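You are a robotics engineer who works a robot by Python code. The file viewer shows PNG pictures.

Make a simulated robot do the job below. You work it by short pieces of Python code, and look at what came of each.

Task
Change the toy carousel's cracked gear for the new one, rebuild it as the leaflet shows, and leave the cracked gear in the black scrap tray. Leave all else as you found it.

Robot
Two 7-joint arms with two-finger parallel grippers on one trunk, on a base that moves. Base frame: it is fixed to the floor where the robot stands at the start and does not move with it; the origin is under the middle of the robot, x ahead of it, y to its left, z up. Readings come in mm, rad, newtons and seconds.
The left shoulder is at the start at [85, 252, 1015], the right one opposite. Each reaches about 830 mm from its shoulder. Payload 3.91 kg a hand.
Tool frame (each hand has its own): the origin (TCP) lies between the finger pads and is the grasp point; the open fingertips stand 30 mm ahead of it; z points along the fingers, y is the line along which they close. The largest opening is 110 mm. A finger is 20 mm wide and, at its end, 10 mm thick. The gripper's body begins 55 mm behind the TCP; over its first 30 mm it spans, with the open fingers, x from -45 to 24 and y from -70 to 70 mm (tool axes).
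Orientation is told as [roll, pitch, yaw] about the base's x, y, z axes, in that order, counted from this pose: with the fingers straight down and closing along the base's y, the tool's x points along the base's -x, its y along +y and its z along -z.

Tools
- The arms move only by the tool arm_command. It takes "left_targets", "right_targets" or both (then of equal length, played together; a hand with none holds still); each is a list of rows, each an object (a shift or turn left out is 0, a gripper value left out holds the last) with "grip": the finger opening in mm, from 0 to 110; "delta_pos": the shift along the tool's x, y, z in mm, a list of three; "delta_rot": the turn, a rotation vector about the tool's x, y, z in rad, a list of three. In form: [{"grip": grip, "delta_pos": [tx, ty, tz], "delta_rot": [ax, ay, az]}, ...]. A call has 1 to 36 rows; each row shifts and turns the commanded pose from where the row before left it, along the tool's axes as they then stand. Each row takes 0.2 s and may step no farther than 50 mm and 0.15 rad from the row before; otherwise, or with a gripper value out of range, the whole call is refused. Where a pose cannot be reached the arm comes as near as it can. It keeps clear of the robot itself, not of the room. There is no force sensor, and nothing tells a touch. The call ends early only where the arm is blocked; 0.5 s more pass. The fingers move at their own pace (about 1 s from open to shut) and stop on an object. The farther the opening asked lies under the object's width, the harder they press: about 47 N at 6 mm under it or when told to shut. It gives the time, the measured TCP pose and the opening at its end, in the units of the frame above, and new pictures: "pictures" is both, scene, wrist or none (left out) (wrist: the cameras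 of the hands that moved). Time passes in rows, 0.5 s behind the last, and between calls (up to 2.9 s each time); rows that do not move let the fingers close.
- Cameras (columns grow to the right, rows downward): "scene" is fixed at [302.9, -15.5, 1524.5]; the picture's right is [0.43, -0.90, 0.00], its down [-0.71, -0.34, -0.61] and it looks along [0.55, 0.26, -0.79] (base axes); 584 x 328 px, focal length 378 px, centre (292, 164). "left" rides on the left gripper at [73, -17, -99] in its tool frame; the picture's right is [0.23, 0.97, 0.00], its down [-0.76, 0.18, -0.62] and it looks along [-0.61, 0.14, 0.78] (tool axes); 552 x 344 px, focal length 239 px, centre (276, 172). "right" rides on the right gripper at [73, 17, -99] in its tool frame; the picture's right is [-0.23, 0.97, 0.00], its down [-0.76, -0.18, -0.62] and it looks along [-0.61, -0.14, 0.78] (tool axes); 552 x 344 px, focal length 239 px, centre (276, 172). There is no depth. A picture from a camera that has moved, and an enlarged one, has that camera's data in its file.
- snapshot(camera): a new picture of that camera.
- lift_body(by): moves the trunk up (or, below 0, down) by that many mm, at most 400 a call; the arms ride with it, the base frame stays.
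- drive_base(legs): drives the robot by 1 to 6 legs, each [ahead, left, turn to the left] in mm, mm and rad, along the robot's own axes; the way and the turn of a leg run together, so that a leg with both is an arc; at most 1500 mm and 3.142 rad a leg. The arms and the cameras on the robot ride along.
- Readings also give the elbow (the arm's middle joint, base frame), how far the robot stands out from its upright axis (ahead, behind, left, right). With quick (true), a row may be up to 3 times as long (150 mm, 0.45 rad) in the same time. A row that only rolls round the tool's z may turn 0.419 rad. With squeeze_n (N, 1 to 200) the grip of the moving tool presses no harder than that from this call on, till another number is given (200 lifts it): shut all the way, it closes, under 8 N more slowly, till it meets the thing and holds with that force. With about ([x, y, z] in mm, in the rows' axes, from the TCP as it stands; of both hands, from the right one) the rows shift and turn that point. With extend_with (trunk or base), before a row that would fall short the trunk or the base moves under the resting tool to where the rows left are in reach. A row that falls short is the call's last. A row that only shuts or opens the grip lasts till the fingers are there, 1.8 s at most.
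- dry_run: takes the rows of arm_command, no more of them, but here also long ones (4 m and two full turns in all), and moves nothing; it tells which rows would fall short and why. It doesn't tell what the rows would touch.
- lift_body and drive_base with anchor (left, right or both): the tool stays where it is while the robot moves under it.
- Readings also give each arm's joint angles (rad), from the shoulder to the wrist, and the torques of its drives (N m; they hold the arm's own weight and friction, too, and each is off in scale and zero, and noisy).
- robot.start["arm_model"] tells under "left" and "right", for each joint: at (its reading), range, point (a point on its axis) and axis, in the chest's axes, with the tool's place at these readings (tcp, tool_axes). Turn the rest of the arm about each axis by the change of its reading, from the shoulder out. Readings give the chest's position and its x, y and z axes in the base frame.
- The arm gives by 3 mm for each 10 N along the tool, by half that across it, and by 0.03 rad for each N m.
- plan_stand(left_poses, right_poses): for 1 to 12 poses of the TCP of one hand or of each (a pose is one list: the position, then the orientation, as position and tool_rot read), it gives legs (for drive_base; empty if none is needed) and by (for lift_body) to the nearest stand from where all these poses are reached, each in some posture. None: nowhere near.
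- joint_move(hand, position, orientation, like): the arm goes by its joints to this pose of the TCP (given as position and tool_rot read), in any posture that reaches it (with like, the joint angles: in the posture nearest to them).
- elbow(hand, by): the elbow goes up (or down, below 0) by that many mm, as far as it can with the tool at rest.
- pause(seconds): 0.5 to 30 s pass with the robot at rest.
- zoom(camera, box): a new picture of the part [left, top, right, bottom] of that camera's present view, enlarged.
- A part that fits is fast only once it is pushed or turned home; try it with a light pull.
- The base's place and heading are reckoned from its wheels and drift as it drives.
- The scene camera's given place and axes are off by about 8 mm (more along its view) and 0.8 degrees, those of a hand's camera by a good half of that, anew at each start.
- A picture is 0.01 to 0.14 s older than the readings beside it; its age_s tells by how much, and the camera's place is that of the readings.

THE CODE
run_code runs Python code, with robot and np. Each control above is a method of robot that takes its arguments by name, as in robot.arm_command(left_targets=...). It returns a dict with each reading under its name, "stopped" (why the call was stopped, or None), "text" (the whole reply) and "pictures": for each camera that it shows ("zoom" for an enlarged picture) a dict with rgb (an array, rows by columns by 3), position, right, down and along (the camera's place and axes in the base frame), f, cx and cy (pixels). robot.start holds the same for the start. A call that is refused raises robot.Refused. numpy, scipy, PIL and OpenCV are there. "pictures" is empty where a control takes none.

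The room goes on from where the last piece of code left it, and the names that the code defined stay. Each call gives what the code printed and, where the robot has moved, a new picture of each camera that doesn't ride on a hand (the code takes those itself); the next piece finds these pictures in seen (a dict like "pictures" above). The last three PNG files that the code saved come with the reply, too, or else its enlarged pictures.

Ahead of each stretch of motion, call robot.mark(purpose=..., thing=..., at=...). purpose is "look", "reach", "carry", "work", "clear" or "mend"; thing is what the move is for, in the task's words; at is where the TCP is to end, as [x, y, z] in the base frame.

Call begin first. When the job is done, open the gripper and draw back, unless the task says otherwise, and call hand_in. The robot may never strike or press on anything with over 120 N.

Request:
begin()

```text
The code runs in /workdir/runs/start0.
time: 0.0
left_position: [439.5, 173.3, 1014.0]
left_tool_rot: [0.0, -0.003, 0.0]
left_grip_width: 110.2
left_joint angles: [2.314, 0.668, -1.129, 1.946, -1.257, 2.011, -1.77]
left_joint torques: [15.68, 0.62, 6.25, -0.76, -0.15, -0.19, 0.19]
left_elbow: [357.0, 437.6, 1063.7]
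right_position: [407.2, -146.5, 999.1]
right_tool_rot: [0.0, -0.001, 0.0]
right_grip_width: 109.9
right_joint angles: [2.25, 0.604, -1.07, 2.063, -1.241, 2.011, -1.593]
right_joint torques: [14.5, -1.44, 5.68, -2.59, -0.12, -0.02, 0.08]
right_elbow: [372.8, -420.4, 1050.2]
trunk travel left (down, up): [-275.0, 239.0]
robot x, y, heading: [-2.3, 2.5, 0.0]
stands out: [486.0, 319.0, 511.0, 494.0]
chest position: [68.3, 1.0, 1027.0]
chest axes: [[0.82, 0.0, -0.5723], [0.0, 1.0, 0.0], [0.5723, 0.0, 0.82]]
at 0 s; pictures: scene
```

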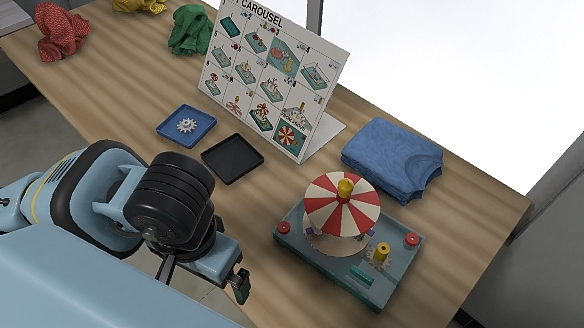

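```python
from PIL import Image
import json
print({k:v for k,v in robot.start.items() if k not in('pictures','text')})
def save(p,name,scale=1):
    im=Image.fromarray(p['rgb'])
    if scale!=1: im=im.resize((int(im.width*scale),int(im.height*scale)),Image.LANCZOS)
    im.save(name)
r=robot.zoom(camera='scene',box=[190,0,360,170]); print(r['text']); save(r['pictures']['zoom'],'a.png')
print(r['pictures']['zoom']['rgb'].shape)
r=robot.zoom(camera='scene',box=[265,160,435,320]); save(r['pictures']['zoom'],'b.png')
r=robot.zoom(camera='scene',box=[145,90,275,195]); save(r['pictures']['zoom'],'c.png')
```

```text
{'stopped': None, 'time': 0.0, 'left_position': [439.5, 173.3, 1014.0], 'left_tool_rot': [0.0, -0.003, 0.0], 'left_grip_width': 110.2, 'left_joint angles': [2.314, 0.668, -1.129, 1.946, -1.257, 2.011, -1.77], 'left_joint torques': [15.68, 0.62, 6.25, -0.76, -0.15, -0.19, 0.19], 'left_elbow': [357.0, 437.6, 1063.7], 'right_position': [407.2, -146.5, 999.1], 'right_tool_rot': [0.0, -0.001, 0.0], 'right_grip_width': 109.9, 'right_joint angles': [2.25, 0.604, -1.07, 2.063, -1.241, 2.011, -1.593], 'right_joint torques': [14.5, -1.44, 5.68, -2.59, -0.12, -0.02, 0.08], 'right_elbow': [372.8, -420.4, 1050.2], 'trunk travel left (down, up)': [-275.0, 239.0], 'robot x, y, heading': [-2.3, 2.5, 0.0], 'stands out': [486.0, 319.0, 511.0, 494.0], 'chest position': [68.3, 1.0, 1027.0], 'chest axes': [[0.82, 0.0, -0.5723], [0.0, 1.0, 0.0], [0.5723, 0.0, 0.82]], 'arm_model': {'left': {'at': [2.31413, 0.66811, -1.12888, 1.94622, -1.25664, 2.00992, -1.76889], 'range': [[-1.15192, 2.96706], [-0.40143, 2.56563], [-2.56563, 2.56563], [0.03491, 2.51327], [-2.86234, 2.86234], [-2.00713, 2.00713], [-3.00197, 3.00197]], 'point': [[20.0, 182.0, 0.0], [20.0, 252.0, 0.0], [77.7, 313.9, 53.0],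 [216.0, 436.9, 197.6], [223.9, 359.2, 264.4], [203.5, 173.8, 358.5], [235.0, 173.8, 313.5]], 'axis': [[0.0, -1.0, 0.0], [-0.6768, 0.0, 0.7362], [-0.5779, -0.6195, -0.5313], [0.8068, -0.3357, -0.4862], [0.0976, 0.8873, -0.4507], [0.8035, 0.197, 0.5618], [-0.573, 0.0001, 0.8195]], 'slides': [False, False, False, False, False, False, False], 'tcp': [312.4, 173.8, 202.8], 'tool_axes': [[-0.8195, -0.0002, -0.573], [-0.0001, 1.0, -0.0002], [0.573, -0.0001, -0.8195]]}, 'right': {'at': [2.24938, 0.60476, -1.07041, 2.06368, -1.24163, 2.00992, -1.59401], 'range': [[-1.15192, 2.96706], [-0.40143, 2.56563], [-2.56563, 2.56563], [0.03491, 2.51327], [-2.86234, 2.86234], [-2.00713, 2.00713], [-3.00197, 3.00197]], 'point': [[20.0, -182.0, 0.0], [20.0, -252.0, 0.0], [83.9, -308.8, 51.6], [235.8, -419.5, 192.4], [231.7, -335.4, 251.3], [184.4, -146.4, 326.6], [215.9, -146.4, 281.5]], 'axis': [[0.0, -1.0, 0.0], [0.6276, 0.0, -0.7785], [0.6405, -0.5685, 0.5163], [-0.763, -0.3947, 0.5118], [-0.2262, 0.9049, 0.3606], [-0.8197, 0.0232, -0.5724], [0.5725, 0.0, -0.8199]], 'slides': [False, False, False, False, False, False, False], 'tcp': [293.2, -146.4, 170.8], 'tool_axes': [[-0.8199, 0.0, -0.5725], [0.0, 1.0, 0.0], [0.5725, 0.0, -0.8199]]}}}
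1.93 times; it has an f, cx and cy of its own
(328, 584, 3)
at 0 s; pictures: a.png, b.png, c.png
```

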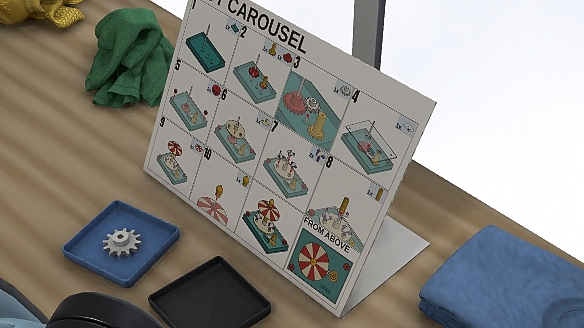

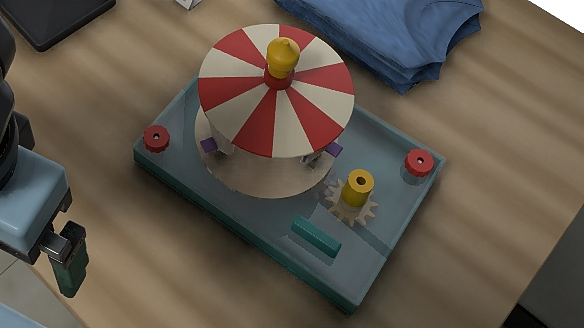

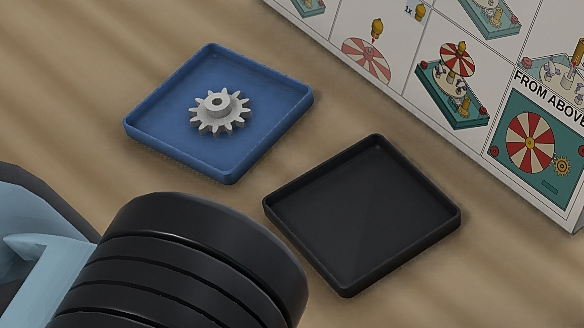

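```python
def Z(box,name,cam='scene',scale=2):
    r=robot.zoom(camera=cam,box=box); p=r['pictures']['zoom']; save(p,name,scale); return p
p=Z([205,0,302,55],'a.png'); print({k:v for k,v in p.items() if k!='rgb'})
Z([255,25,352,80],'b.png')
Z([195,40,292,95],'c.png')
```

```text
{'position': array([ 302.9,  -15.5, 1524.5]), 'right': array([ 0.4283, -0.9036,  0.    ]), 'down': array([-0.7132, -0.338 , -0.6141]), 'along': array([ 0.5549,  0.263 , -0.7892]), 'f': 2252.7, 'cx': 521.6, 'cy': 978.0, 'age_s': 0.108}
at 0 s; pictures: a.png, b.png, c.png
```

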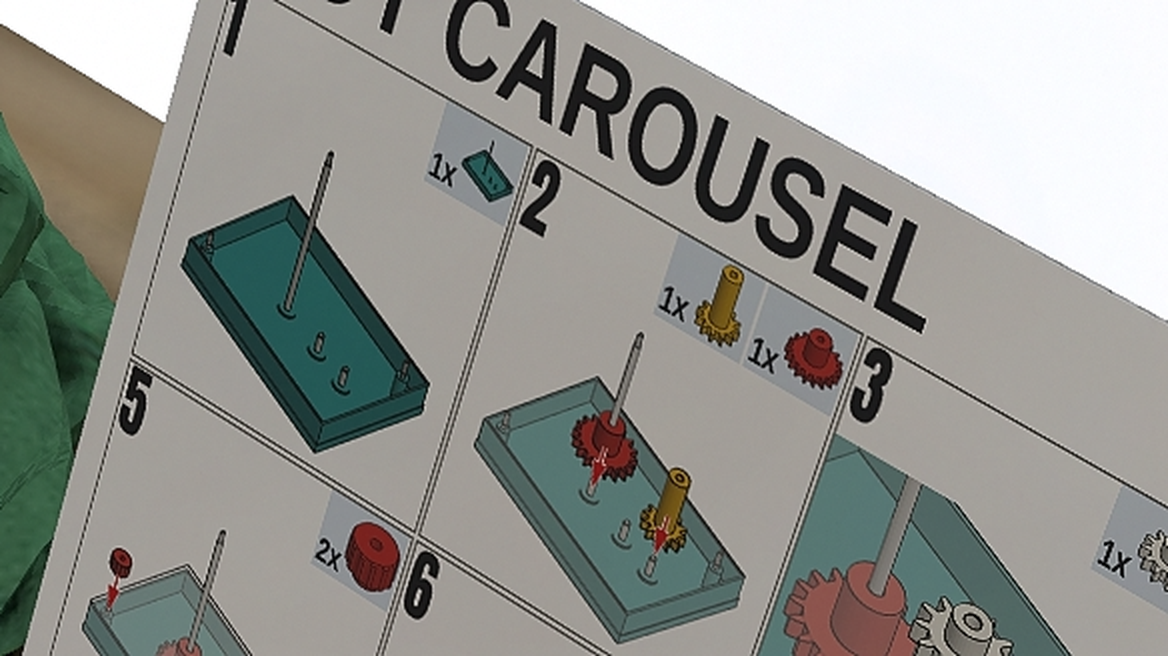

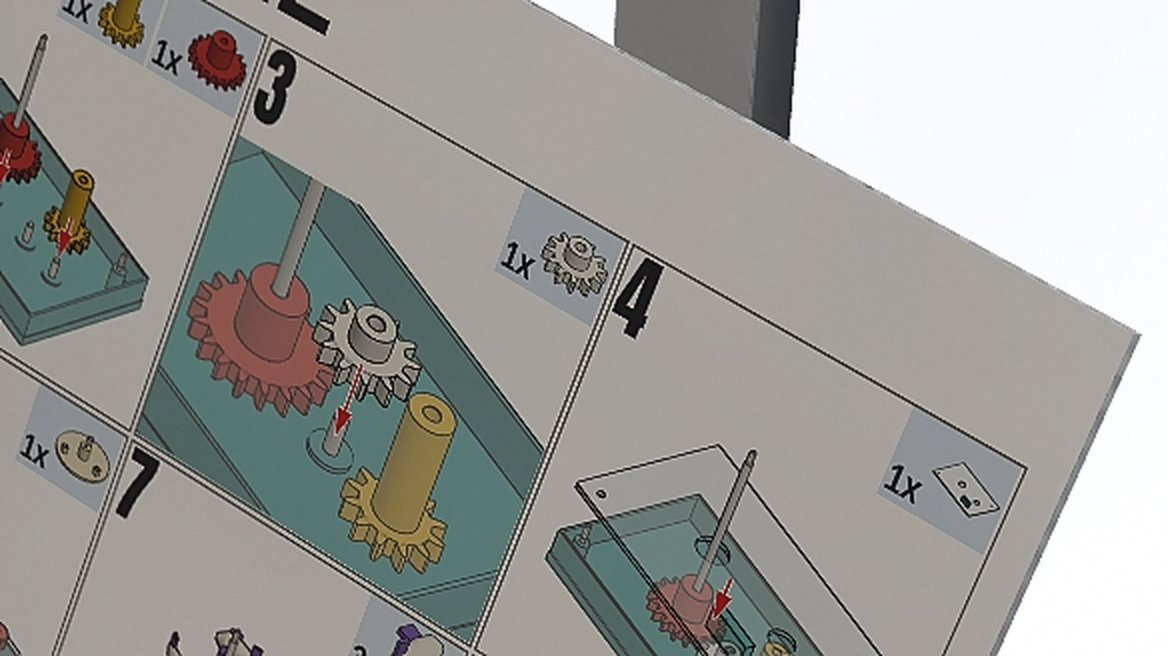

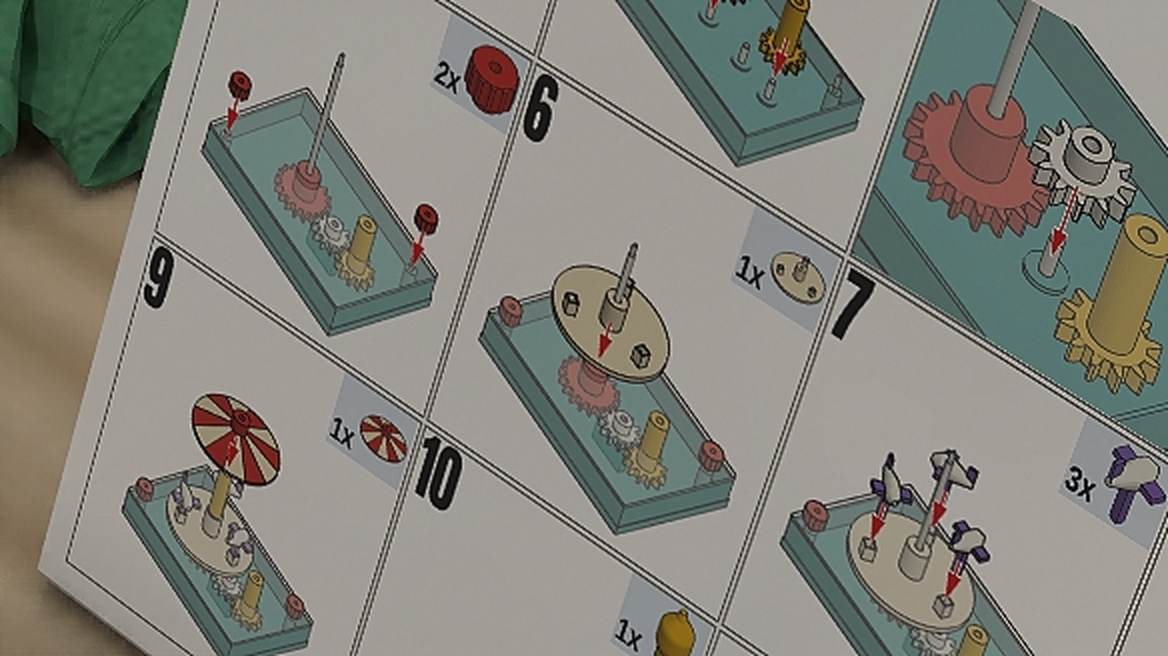

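```python
Z([250,65,347,120],'a.png')
Z([190,70,287,125],'b.png')
Z([235,105,332,165],'c.png')
```

```text
at 0 s; pictures: a.png, b.png, c.png
```

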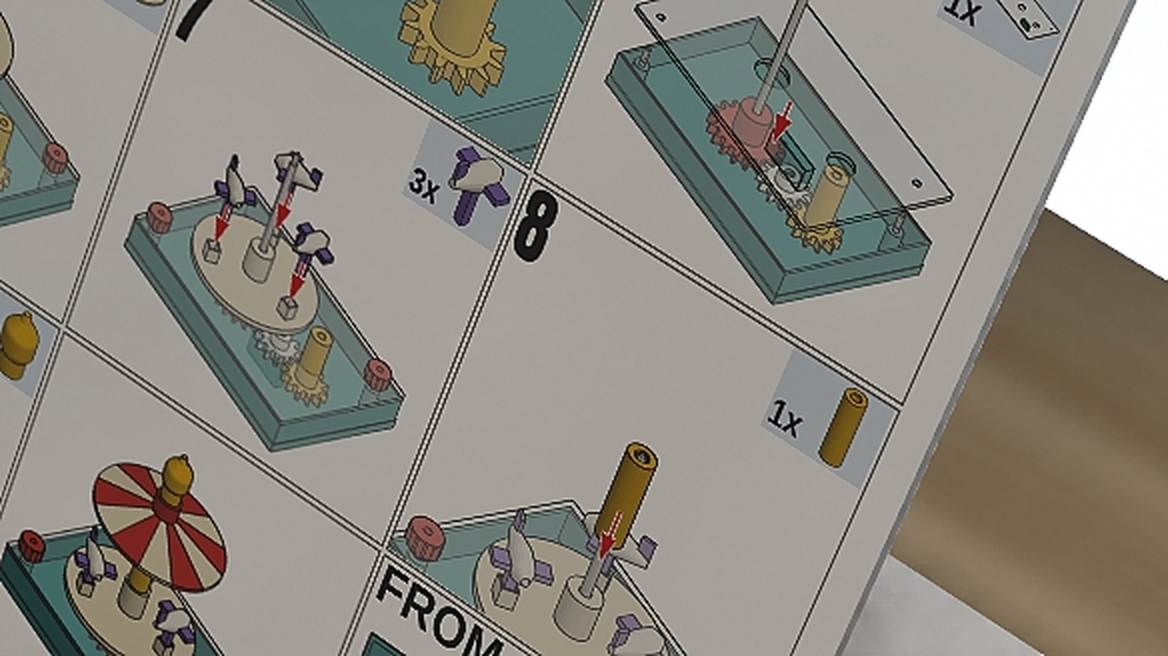

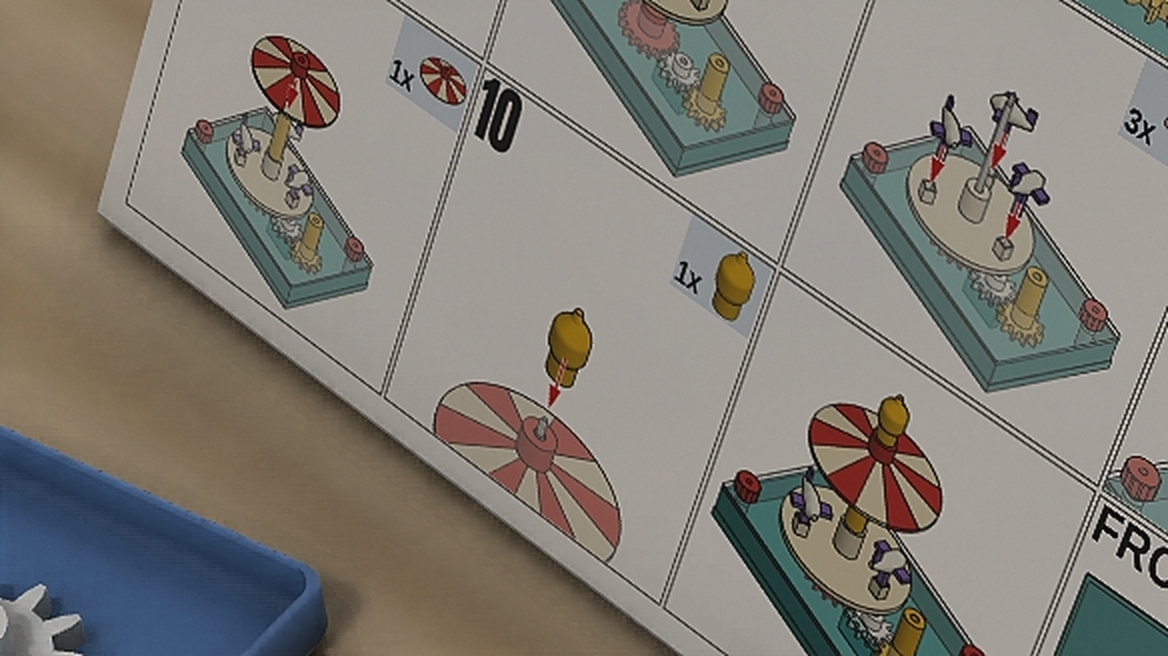

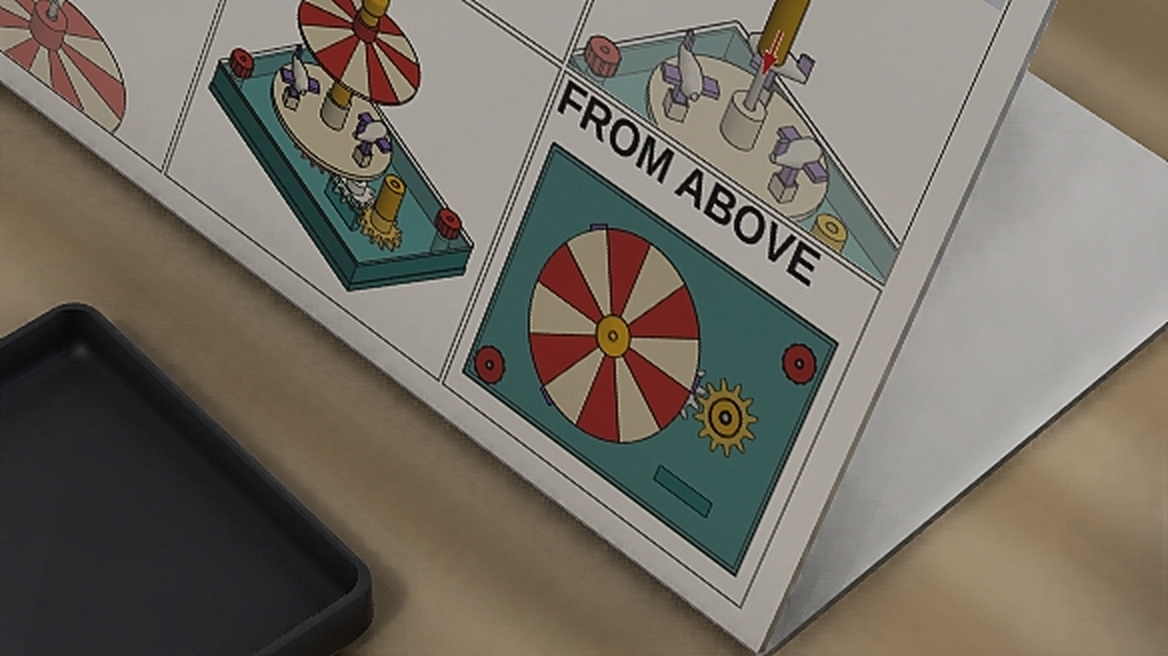

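```python
Z([295,165,392,220],'a.png')
Z([270,205,367,260],'b.png')
Z([330,225,427,280],'c.png')
```

```text
at 0 s; pictures: a.png, b.png, c.png
```

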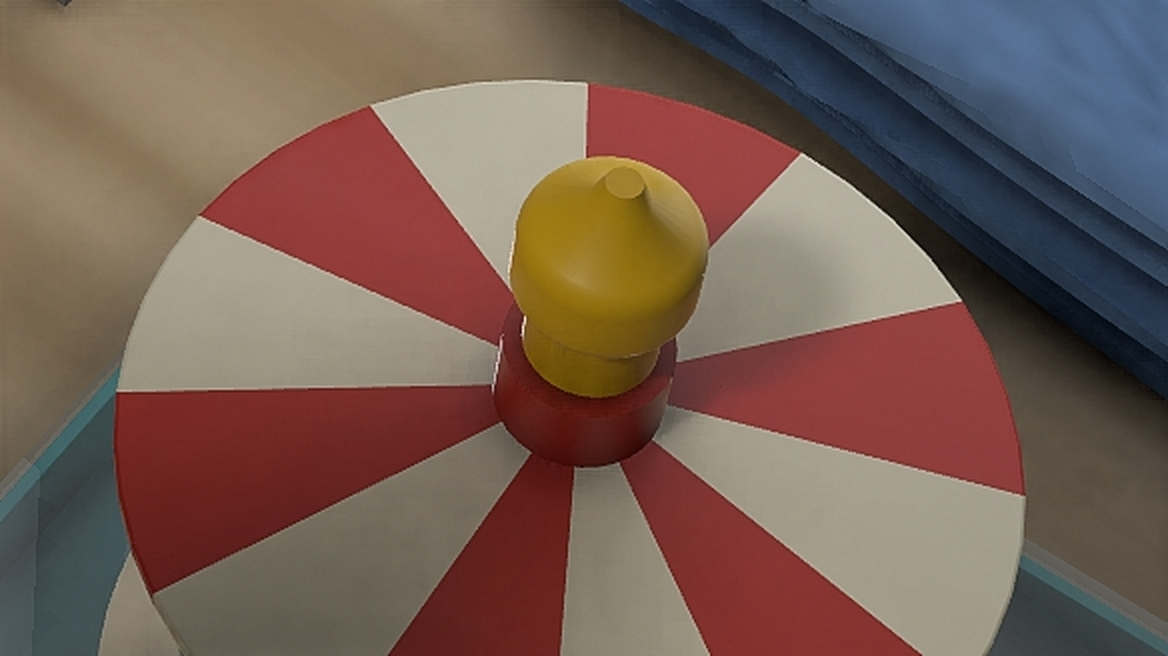

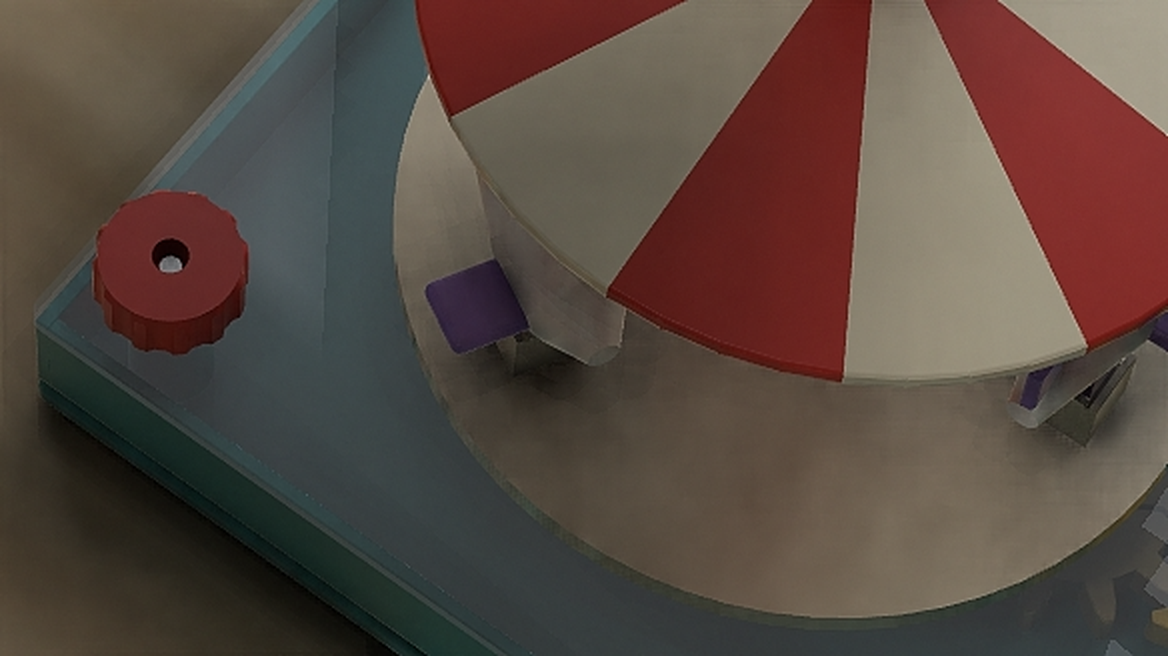

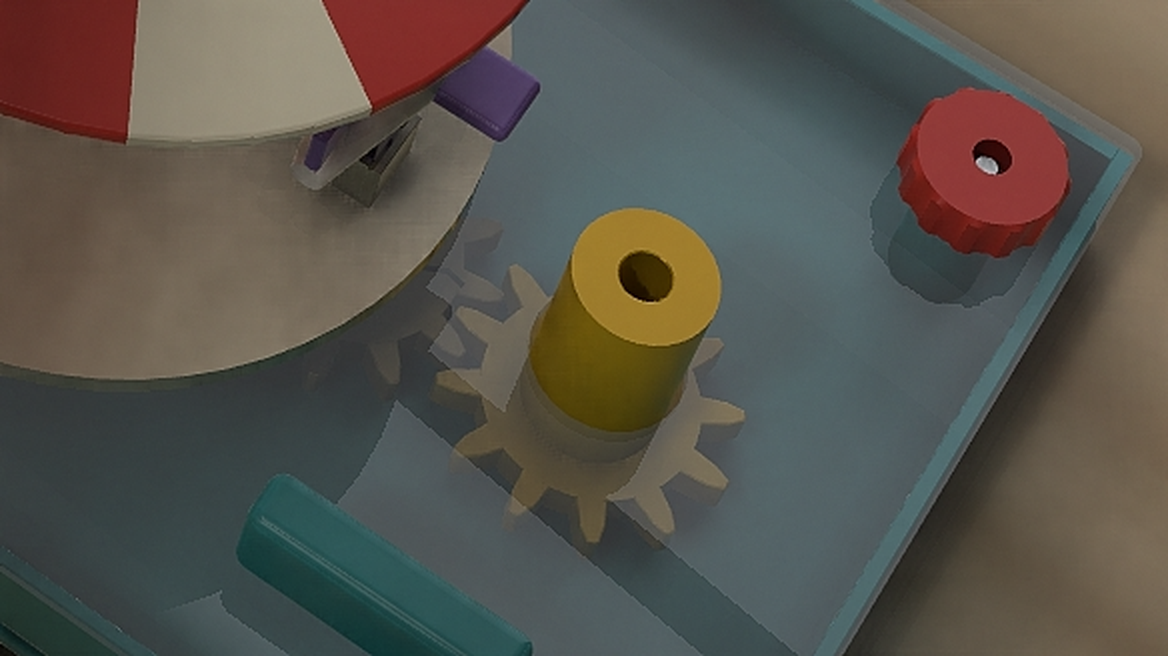

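```python
pl=robot.snapshot(camera='left')['pictures']['left']; save(pl,'a.png',2)
pr=robot.snapshot(camera='right')['pictures']['right']; save(pr,'b.png',2)
ps=robot.snapshot(camera='scene')['pictures']['scene']; save(ps,'c.png',2)
for p in (pl,pr): print({k:v for k,v in p.items() if k!='rgb'})
```

```text
{'position': array([ 366.3,  156.6, 1113.7]), 'right': array([-2.286e-01,  9.735e-01,  1.000e-04]), 'down': array([0.7611, 0.1787, 0.6235]), 'along': array([ 0.607 ,  0.1426, -0.7818]), 'f': 238.7, 'cx': 276.0, 'cy': 172.0, 'age_s': 0.11}
{'position': array([ 333.3, -128.6, 1098.6]), 'right': array([2.267e-01, 9.739e-01, 2.000e-04]), 'down': array([ 0.7619, -0.1775,  0.6229]), 'along': array([ 0.6067, -0.1411, -0.7823]), 'f': 238.7, 'cx': 276.0, 'cy': 172.0, 'age_s': 0.125}
at 0 s; pictures: a.png, b.png, c.png
```

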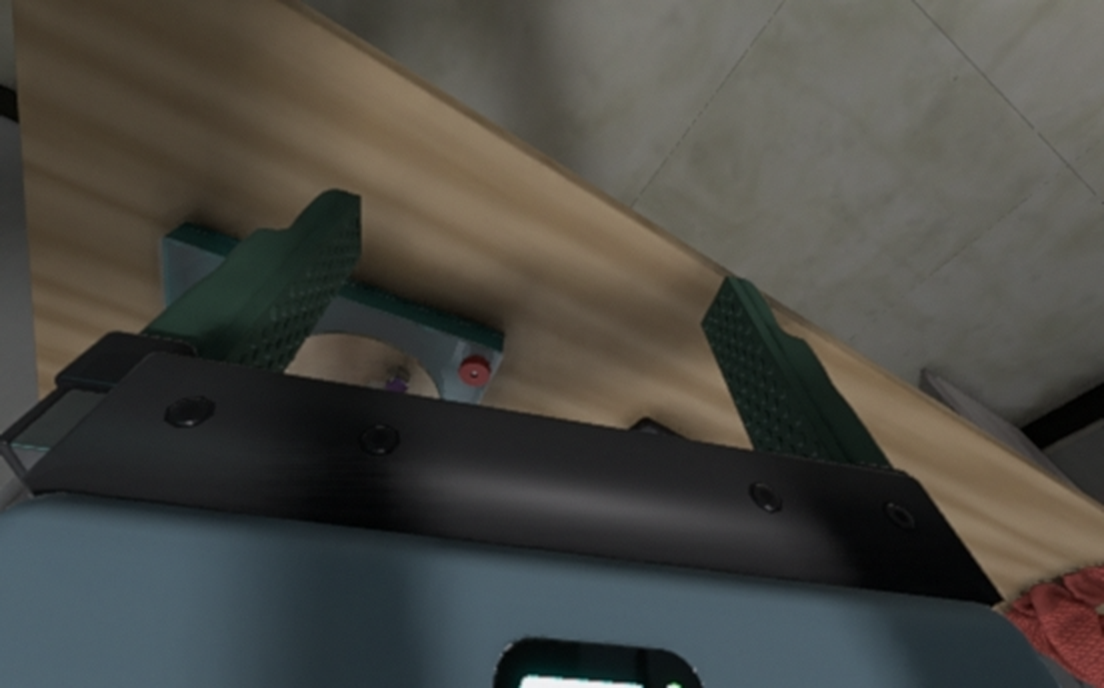

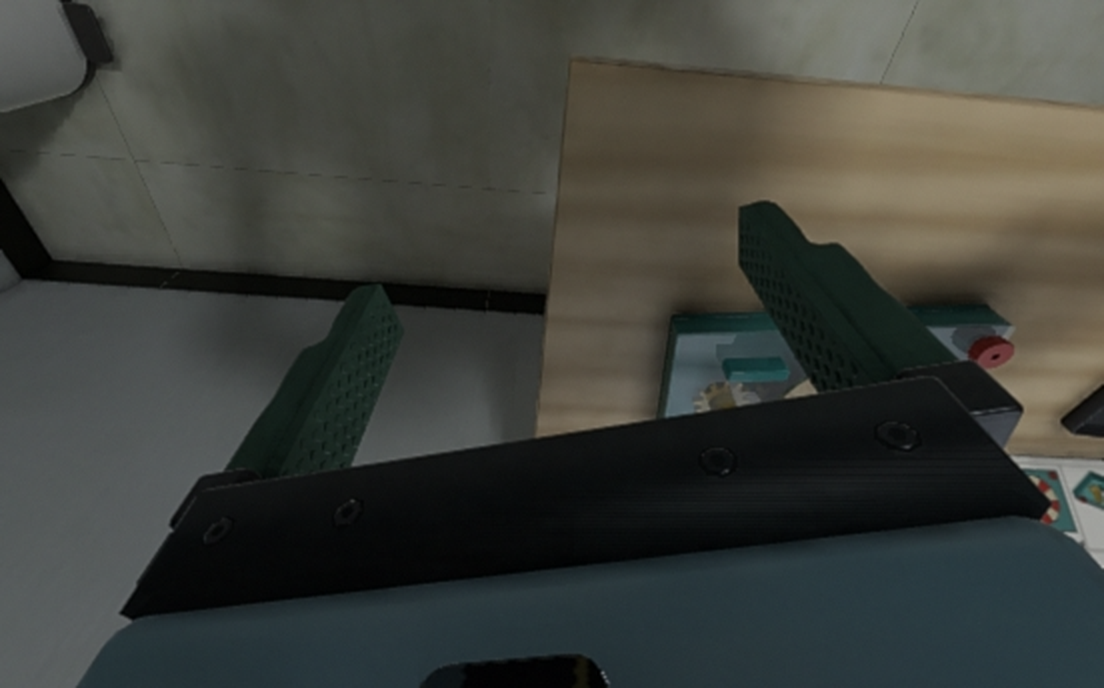

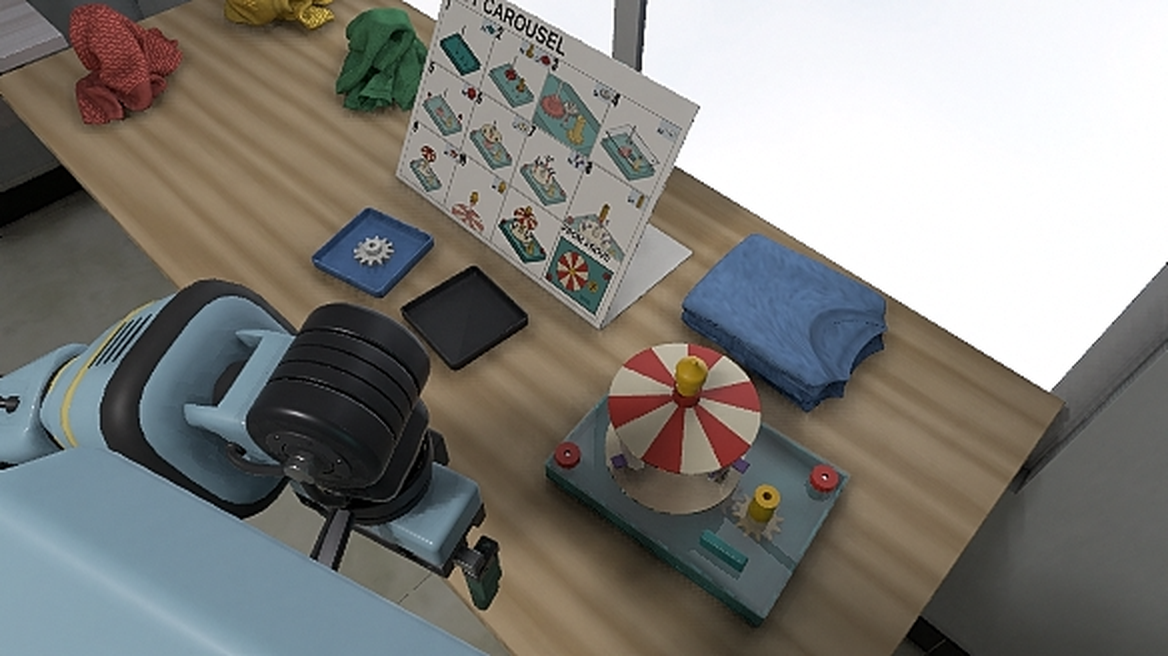

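```python
def ray(p,u,v):
    d=np.array(p['along'])+np.array(p['right'])*(u-p['cx'])/p['f']+np.array(p['down'])*(v-p['cy'])/p['f']
    return np.array(p['position'],float), d/np.linalg.norm(d)
def onz(p,u,v,z):
    o,d=ray(p,u,v); return o+d*(z-o[2])/d[2]
def proj(p,X):
    d=np.array(X,float)-np.array(p['position']); w=d@np.array(p['along'])
    return np.stack([p['cx']+p['f']*(d@np.array(p['right']))/w, p['cy']+p['f']*(d@np.array(p['down']))/w],-1)
def tri(obs):
    A=np.zeros((3,3));b=np.zeros(3)
    rs=[ray(*o) for o in obs]
    for o,d in rs:
        M=np.eye(3)-np.outer(d,d);A+=M;b+=M@o
    X=np.linalg.solve(A,b)
    return X,[float(np.linalg.norm(np.cross(X-o,d))) for o,d in rs]
def up(p,s=2):
    q=dict(p); q['rgb']=np.array(Image.fromarray(p['rgb']).resize((p['rgb'].shape[1]*s,p['rgb'].shape[0]*s),Image.LANCZOS))
    q['f']=p['f']*s;q['cx']=p['cx']*s;q['cy']=p['cy']*s; return q
def Z(box,name=None,cam='scene',scale=2):
    r=robot.zoom(camera=cam,box=[float(b) for b in box]); p=up(r['pictures']['zoom'],scale)
    if name: save(p,name)
    return p
np.set_printoptions(precision=2,suppress=True,linewidth=150)
zl=Z([70,90,270,214],'a.png','left')
zr=Z([320,110,520,234],'b.png','right')
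zs=Z([265,205,435,320],'c.png')
```

```text
at 0 s; pictures: a.png, b.png, c.png
```

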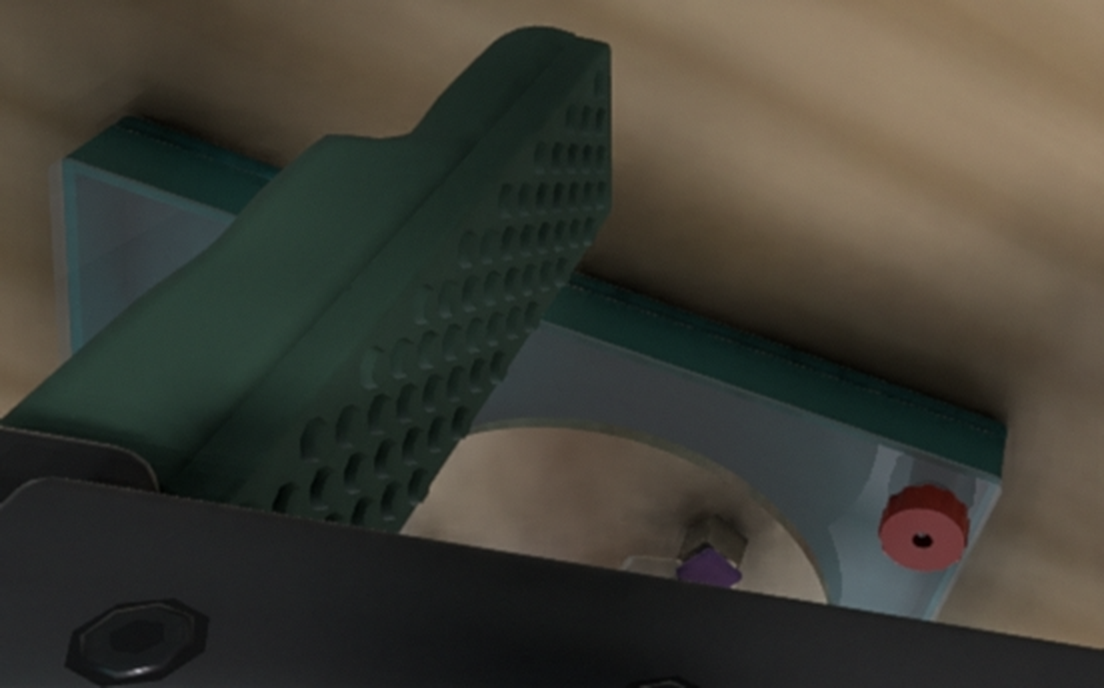

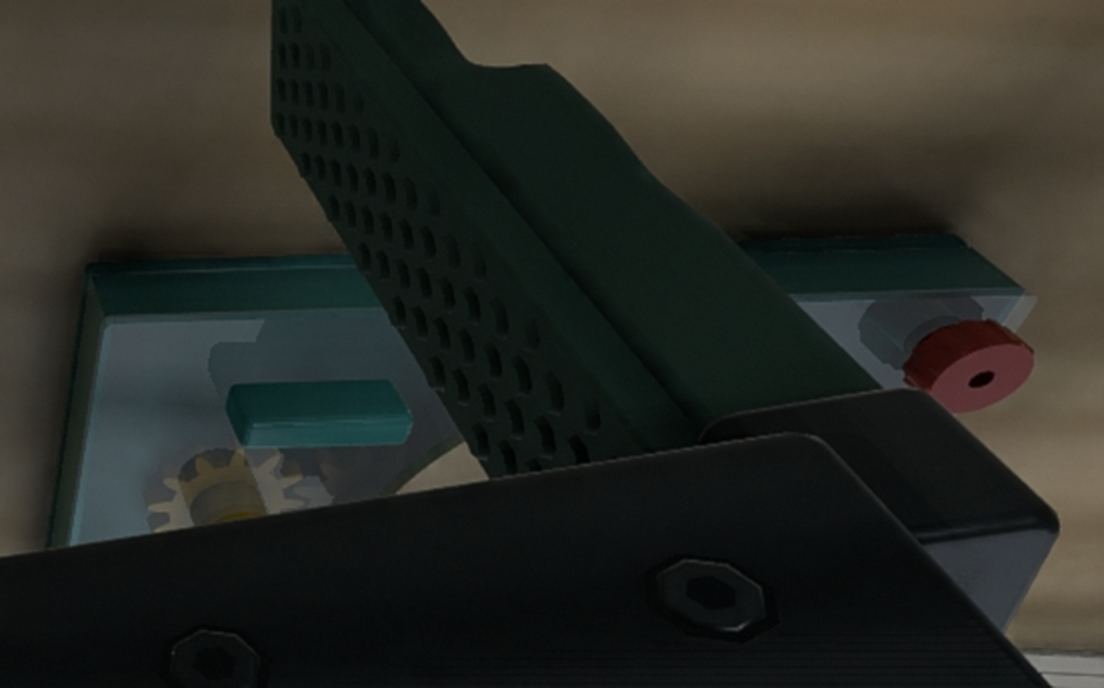

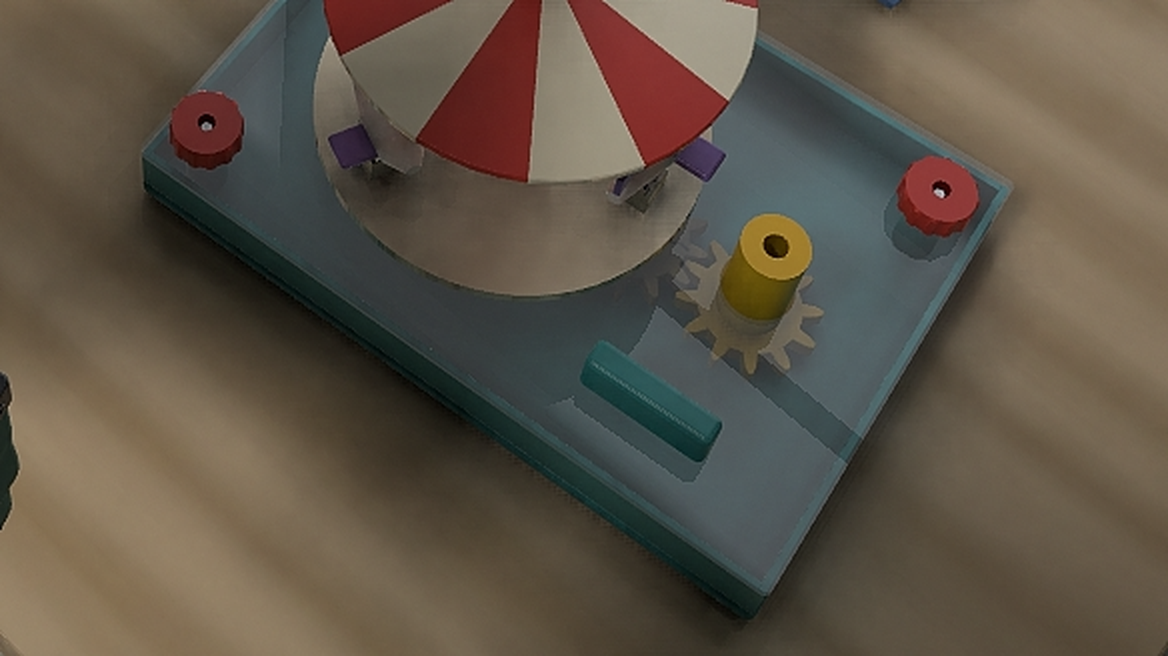

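```python
print('knob1',tri([(zl,922,540),(zr,981,379),(zs,206,121)]), tri([(zl,922,540),(zr,981,379)]))
print('NR top',tri([(zl,66,160),(zr,104,318),(zs,766,596)]),tri([(zl,66,160),(zr,104,318)]))
print('NR bot',tri([(zl,128,117),(zr,88,264),(zs,749,619)]),tri([(zl,128,117),(zr,88,264)]))
print('NL top',tri([(zl,1000,480),(zr,1024,292),(zs,143,157)]),tri([(zl,1000,480),(zr,1024,292)]))
print('NL bot',tri([(zl,1006,423),(zr,958,234),(zs,145,191)]),tri([(zl,1006,423),(zr,958,234)]))
```

```text
knob1 (array([646.3, 158.8, 813.1]), [4.261193103946798, 3.409377493289506, 7.241083212574426]) (array([646.6 , 154.73, 813.17]), [0.7098274354509858, 0.7098274354510058])
NR top (array([577.4 , -78.75, 798.16]), [1.8533702238999321, 5.338645405697771, 6.109018635986213]) (array([583.06, -82.98, 793.52]), [0.2562709731706005, 0.2562709731705641])
NR bot (array([577.2 , -78.12, 771.99]), [1.870383034494795, 5.329103627267466, 6.224005823180628]) (array([582.69, -82.41, 767.04]), [0.1703476221889768, 0.17034762218868907])
NL top (array([632.98, 178.81, 793.82]), [3.8832380151394768, 3.705299725974637, 7.277940201598569]) (array([634.52, 175.23, 793.34]), [0.3791066608345547, 0.3791066608346302])
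NL bot (array([631.88, 178.75, 766.24]), [4.230523058749913, 3.3339807370133268, 7.2696444559602575]) (array([632.29, 174.67, 766.56]), [0.41452211507262493, 0.414522115072809])
at 0 s; pictures: none, as the robot has not moved
```

```python
from scipy.optimize import least_squares
from scipy.spatial.transform import Rotation as Rot
import cv2
pts=[((646.6,154.73,813.17),(206,121)),((583.06,-82.98,793.52),(766,596)),((582.69,-82.41,767.04),(749,619)),((634.52,175.23,793.34),(143,157)),((632.29,174.67,766.56),(145,191))]
def corr(p,x):
    q=dict(p); R=Rot.from_rotvec(np.array(x[3:])/1000).as_matrix()
    q['position']=np.array(p['position'])+x[:3]
    for k in('right','down','along'): q[k]=R@np.array(p[k])
    return q
def res(x):
    q=corr(zs,x)
    r=[(proj(q,X)-uv)/3.0 for X,uv in pts]
    return np.concatenate(r+[x[:3]/6,x[3:]/10])
s=least_squares(res,np.zeros(6)); SC=s.x; print(SC,res(SC))
def ortho(p,z,x0,x1,y0,y1,s=1.0,grid=50):
    H=int((x1-x0)*s);W=int((y1-y0)*s)
    xs=x1-(np.arange(H)+.5)/s; ys=y1-(np.arange(W)+.5)/s
    X,Y=np.meshgrid(xs,ys,indexing='ij')
    uv=proj(p,np.stack([X,Y,np.full_like(X,z)],-1)).astype(np.float32)-0.5
    im=cv2.remap(p['rgb'],uv[...,0],uv[...,1],cv2.INTER_CUBIC)
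    if grid:
        for x in np.arange(np.ceil(x0/grid)*grid,x1,grid):
            r=int((x1-x)*s); im[r:r+1,:]=(im[r:r+1,:]*0.6+np.array([0,100,100])).astype(np.uint8); cv2.putText(im,str(int(x)),(2,r-2),0,0.4,(255,255,0),1)
        for y in np.arange(np.ceil(y0/grid)*grid,y1,grid):
            c=int((y1-y)*s); im[:,c:c+1]=(im[:,c:c+1]*0.6+np.array([0,100,100])).astype(np.uint8); cv2.putText(im,str(int(y)),(c+2,12),0,0.4,(255,255,0),1)
    return im
Image.fromarray(ortho(corr(ps,SC),767,400,1200,-300,900,1.1)).save('a.png')
z1=Z([200,40,297,95]); 
Image.fromarray(z1['rgb'][0:400,0:560]).resize((1120,800),Image.LANCZOS).save('b.png')
z2=Z([275,165,372,220]); 
```

```text
[  5.35  -2.94  -6.1  -12.57  -3.8    9.9 ] [ 0.32  1.27  0.08 -0.66 -0.14 -0.2   0.19 -0.84 -0.31  0.57  0.89 -0.49 -1.02 -1.26 -0.38  0.99]
at 0 s; pictures: a.png, b.png
```

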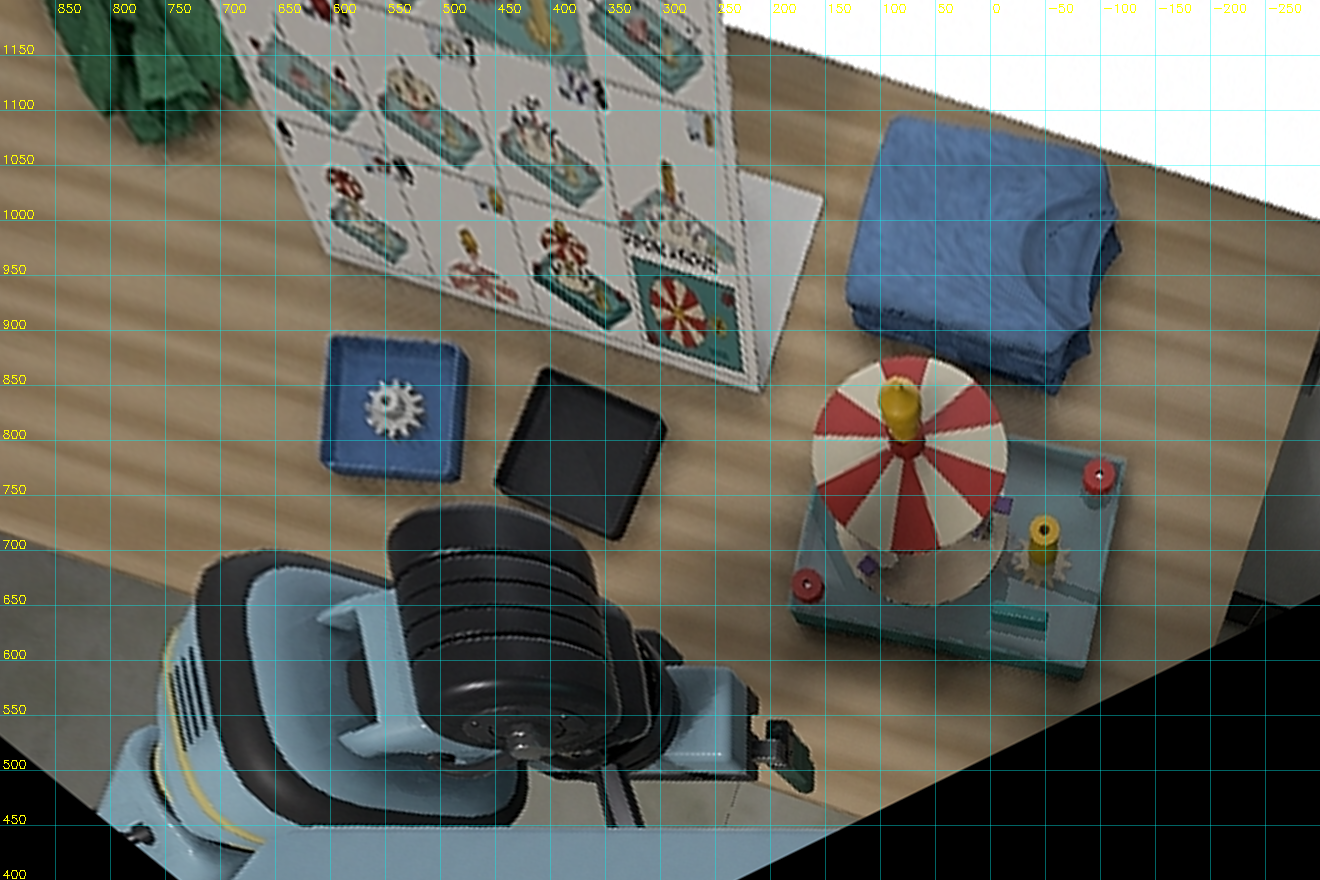

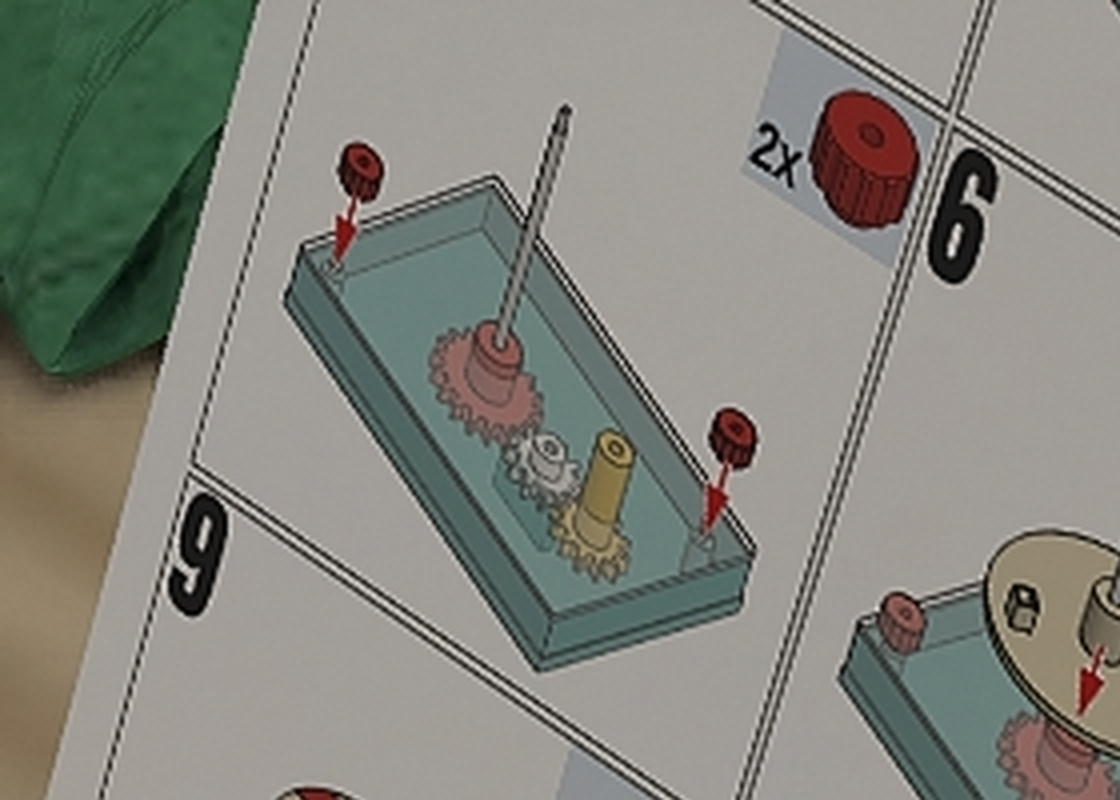

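```python
zsc=corr(zs,SC)
print('FR',onz(zsc,1008,188,793.5),'NR',onz(zsc,766,596,793.5),'NL',onz(zsc,143,157,793.5))
print('k1',onz(zsc,206,121,813),'k2',onz(zsc,940,188,813))
for z in (775,780,785): print('ygear',z,onz(zsc,750,306,z))
for z in (815,825,835): print('ytop',z,onz(zsc,776,246,z))
def fitcirc(p,uvs,z):
    P=np.array([onz(p,u,v,z)[:2] for u,v in uvs]); A=np.c_[2*P,np.ones(len(P))]; s=np.linalg.lstsq(A,(P**2).sum(1),rcond=None)[0]
    r=np.sqrt(s[2]+s[0]**2+s[1]**2); return s[:2],r,np.abs(np.linalg.norm(P-s[:2],axis=1)-r).max()
plat=[(315,105),(330,40),(325,170),(370,237),(450,285),(530,296),(620,277),(680,232),(702,190),(714,135)]
for z in (800,805,810): print('plat',z,fitcirc(zsc,plat,z))
zc=corr(Z([295,165,392,220]),SC)
can=[(588,83),(372,106),(200,216),(118,392),(154,594),(800,154),(962,302),(1024,495)]
for z in (860,870,880,890,900): print('canopy',z,fitcirc(zc,can,z))
for z in (920,930,940,950,960): print('fin top',z,onz(zc,624,182,z))
print('handle',[onz(zsc,*uv,812) for uv in[(604,341),(721,424),(592,361),(708,445)]])
zt=corr(Z([145,90,275,195],'a.png'),SC)
Z([160,105,215,145],'b.png')
```

```text
FR [ 764.45 -118.87  793.5 ] NR [582.4  -83.11 793.5 ] NL [633.42 174.88 793.5 ]
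k1 [647.91 155.78 813.  ] k2 [741.24 -94.03 813.  ]
ygear 775 [686.67 -47.77 775.  ]
ygear 780 [684.12 -47.58 780.  ]
ygear 785 [681.58 -47.38 785.  ]
ytop 815 [692.  -47.5 815. ]
ytop 825 [686.54 -47.08 825.  ]
ytop 835 [681.09 -46.67 835.  ]
plat 800 (array([708.94,  57.58]), np.float64(74.77247916139362), np.float64(0.9709386599412113))
plat 805 (array([706.16,  57.05]), np.float64(74.25207265162413), np.float64(0.9641810560142119))
plat 810 (array([703.37,  56.52]), np.float64(73.73166614183704), np.float64(0.9574234520723479))
canopy 860 (array([727.48,  61.61]), np.float64(77.81205828289407), np.float64(0.23109977795174075))
canopy 870 (array([721.12,  60.4 ]), np.float64(76.63023078411379), np.float64(0.22758978118800144))
canopy 880 (array([714.75,  59.18]), np.float64(75.44840328533205), np.float64(0.2240797844277722))
canopy 890 (array([708.38,  57.97]), np.float64(74.26657578655266), np.float64(0.22056978766451607))
canopy 900 (array([702.01,  56.75]), np.float64(73.08474828776924), np.float64(0.2170597909075127))
fin top 920 [740.31  64.4  920.  ]
fin top 930 [733.09  63.01 930.  ]
fin top 940 [725.87  61.63 940.  ]
fin top 950 [718.65  60.25 950.  ]
fin top 960 [711.43  58.86 960.  ]
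handle [array([633.22,  -5.02, 812.  ]), array([623.05, -50.58, 812.  ]), array([624.63,  -3.82, 812.  ]), array([614.24, -48.95, 812.  ])]
at 0 s; pictures: a.png, b.png
```

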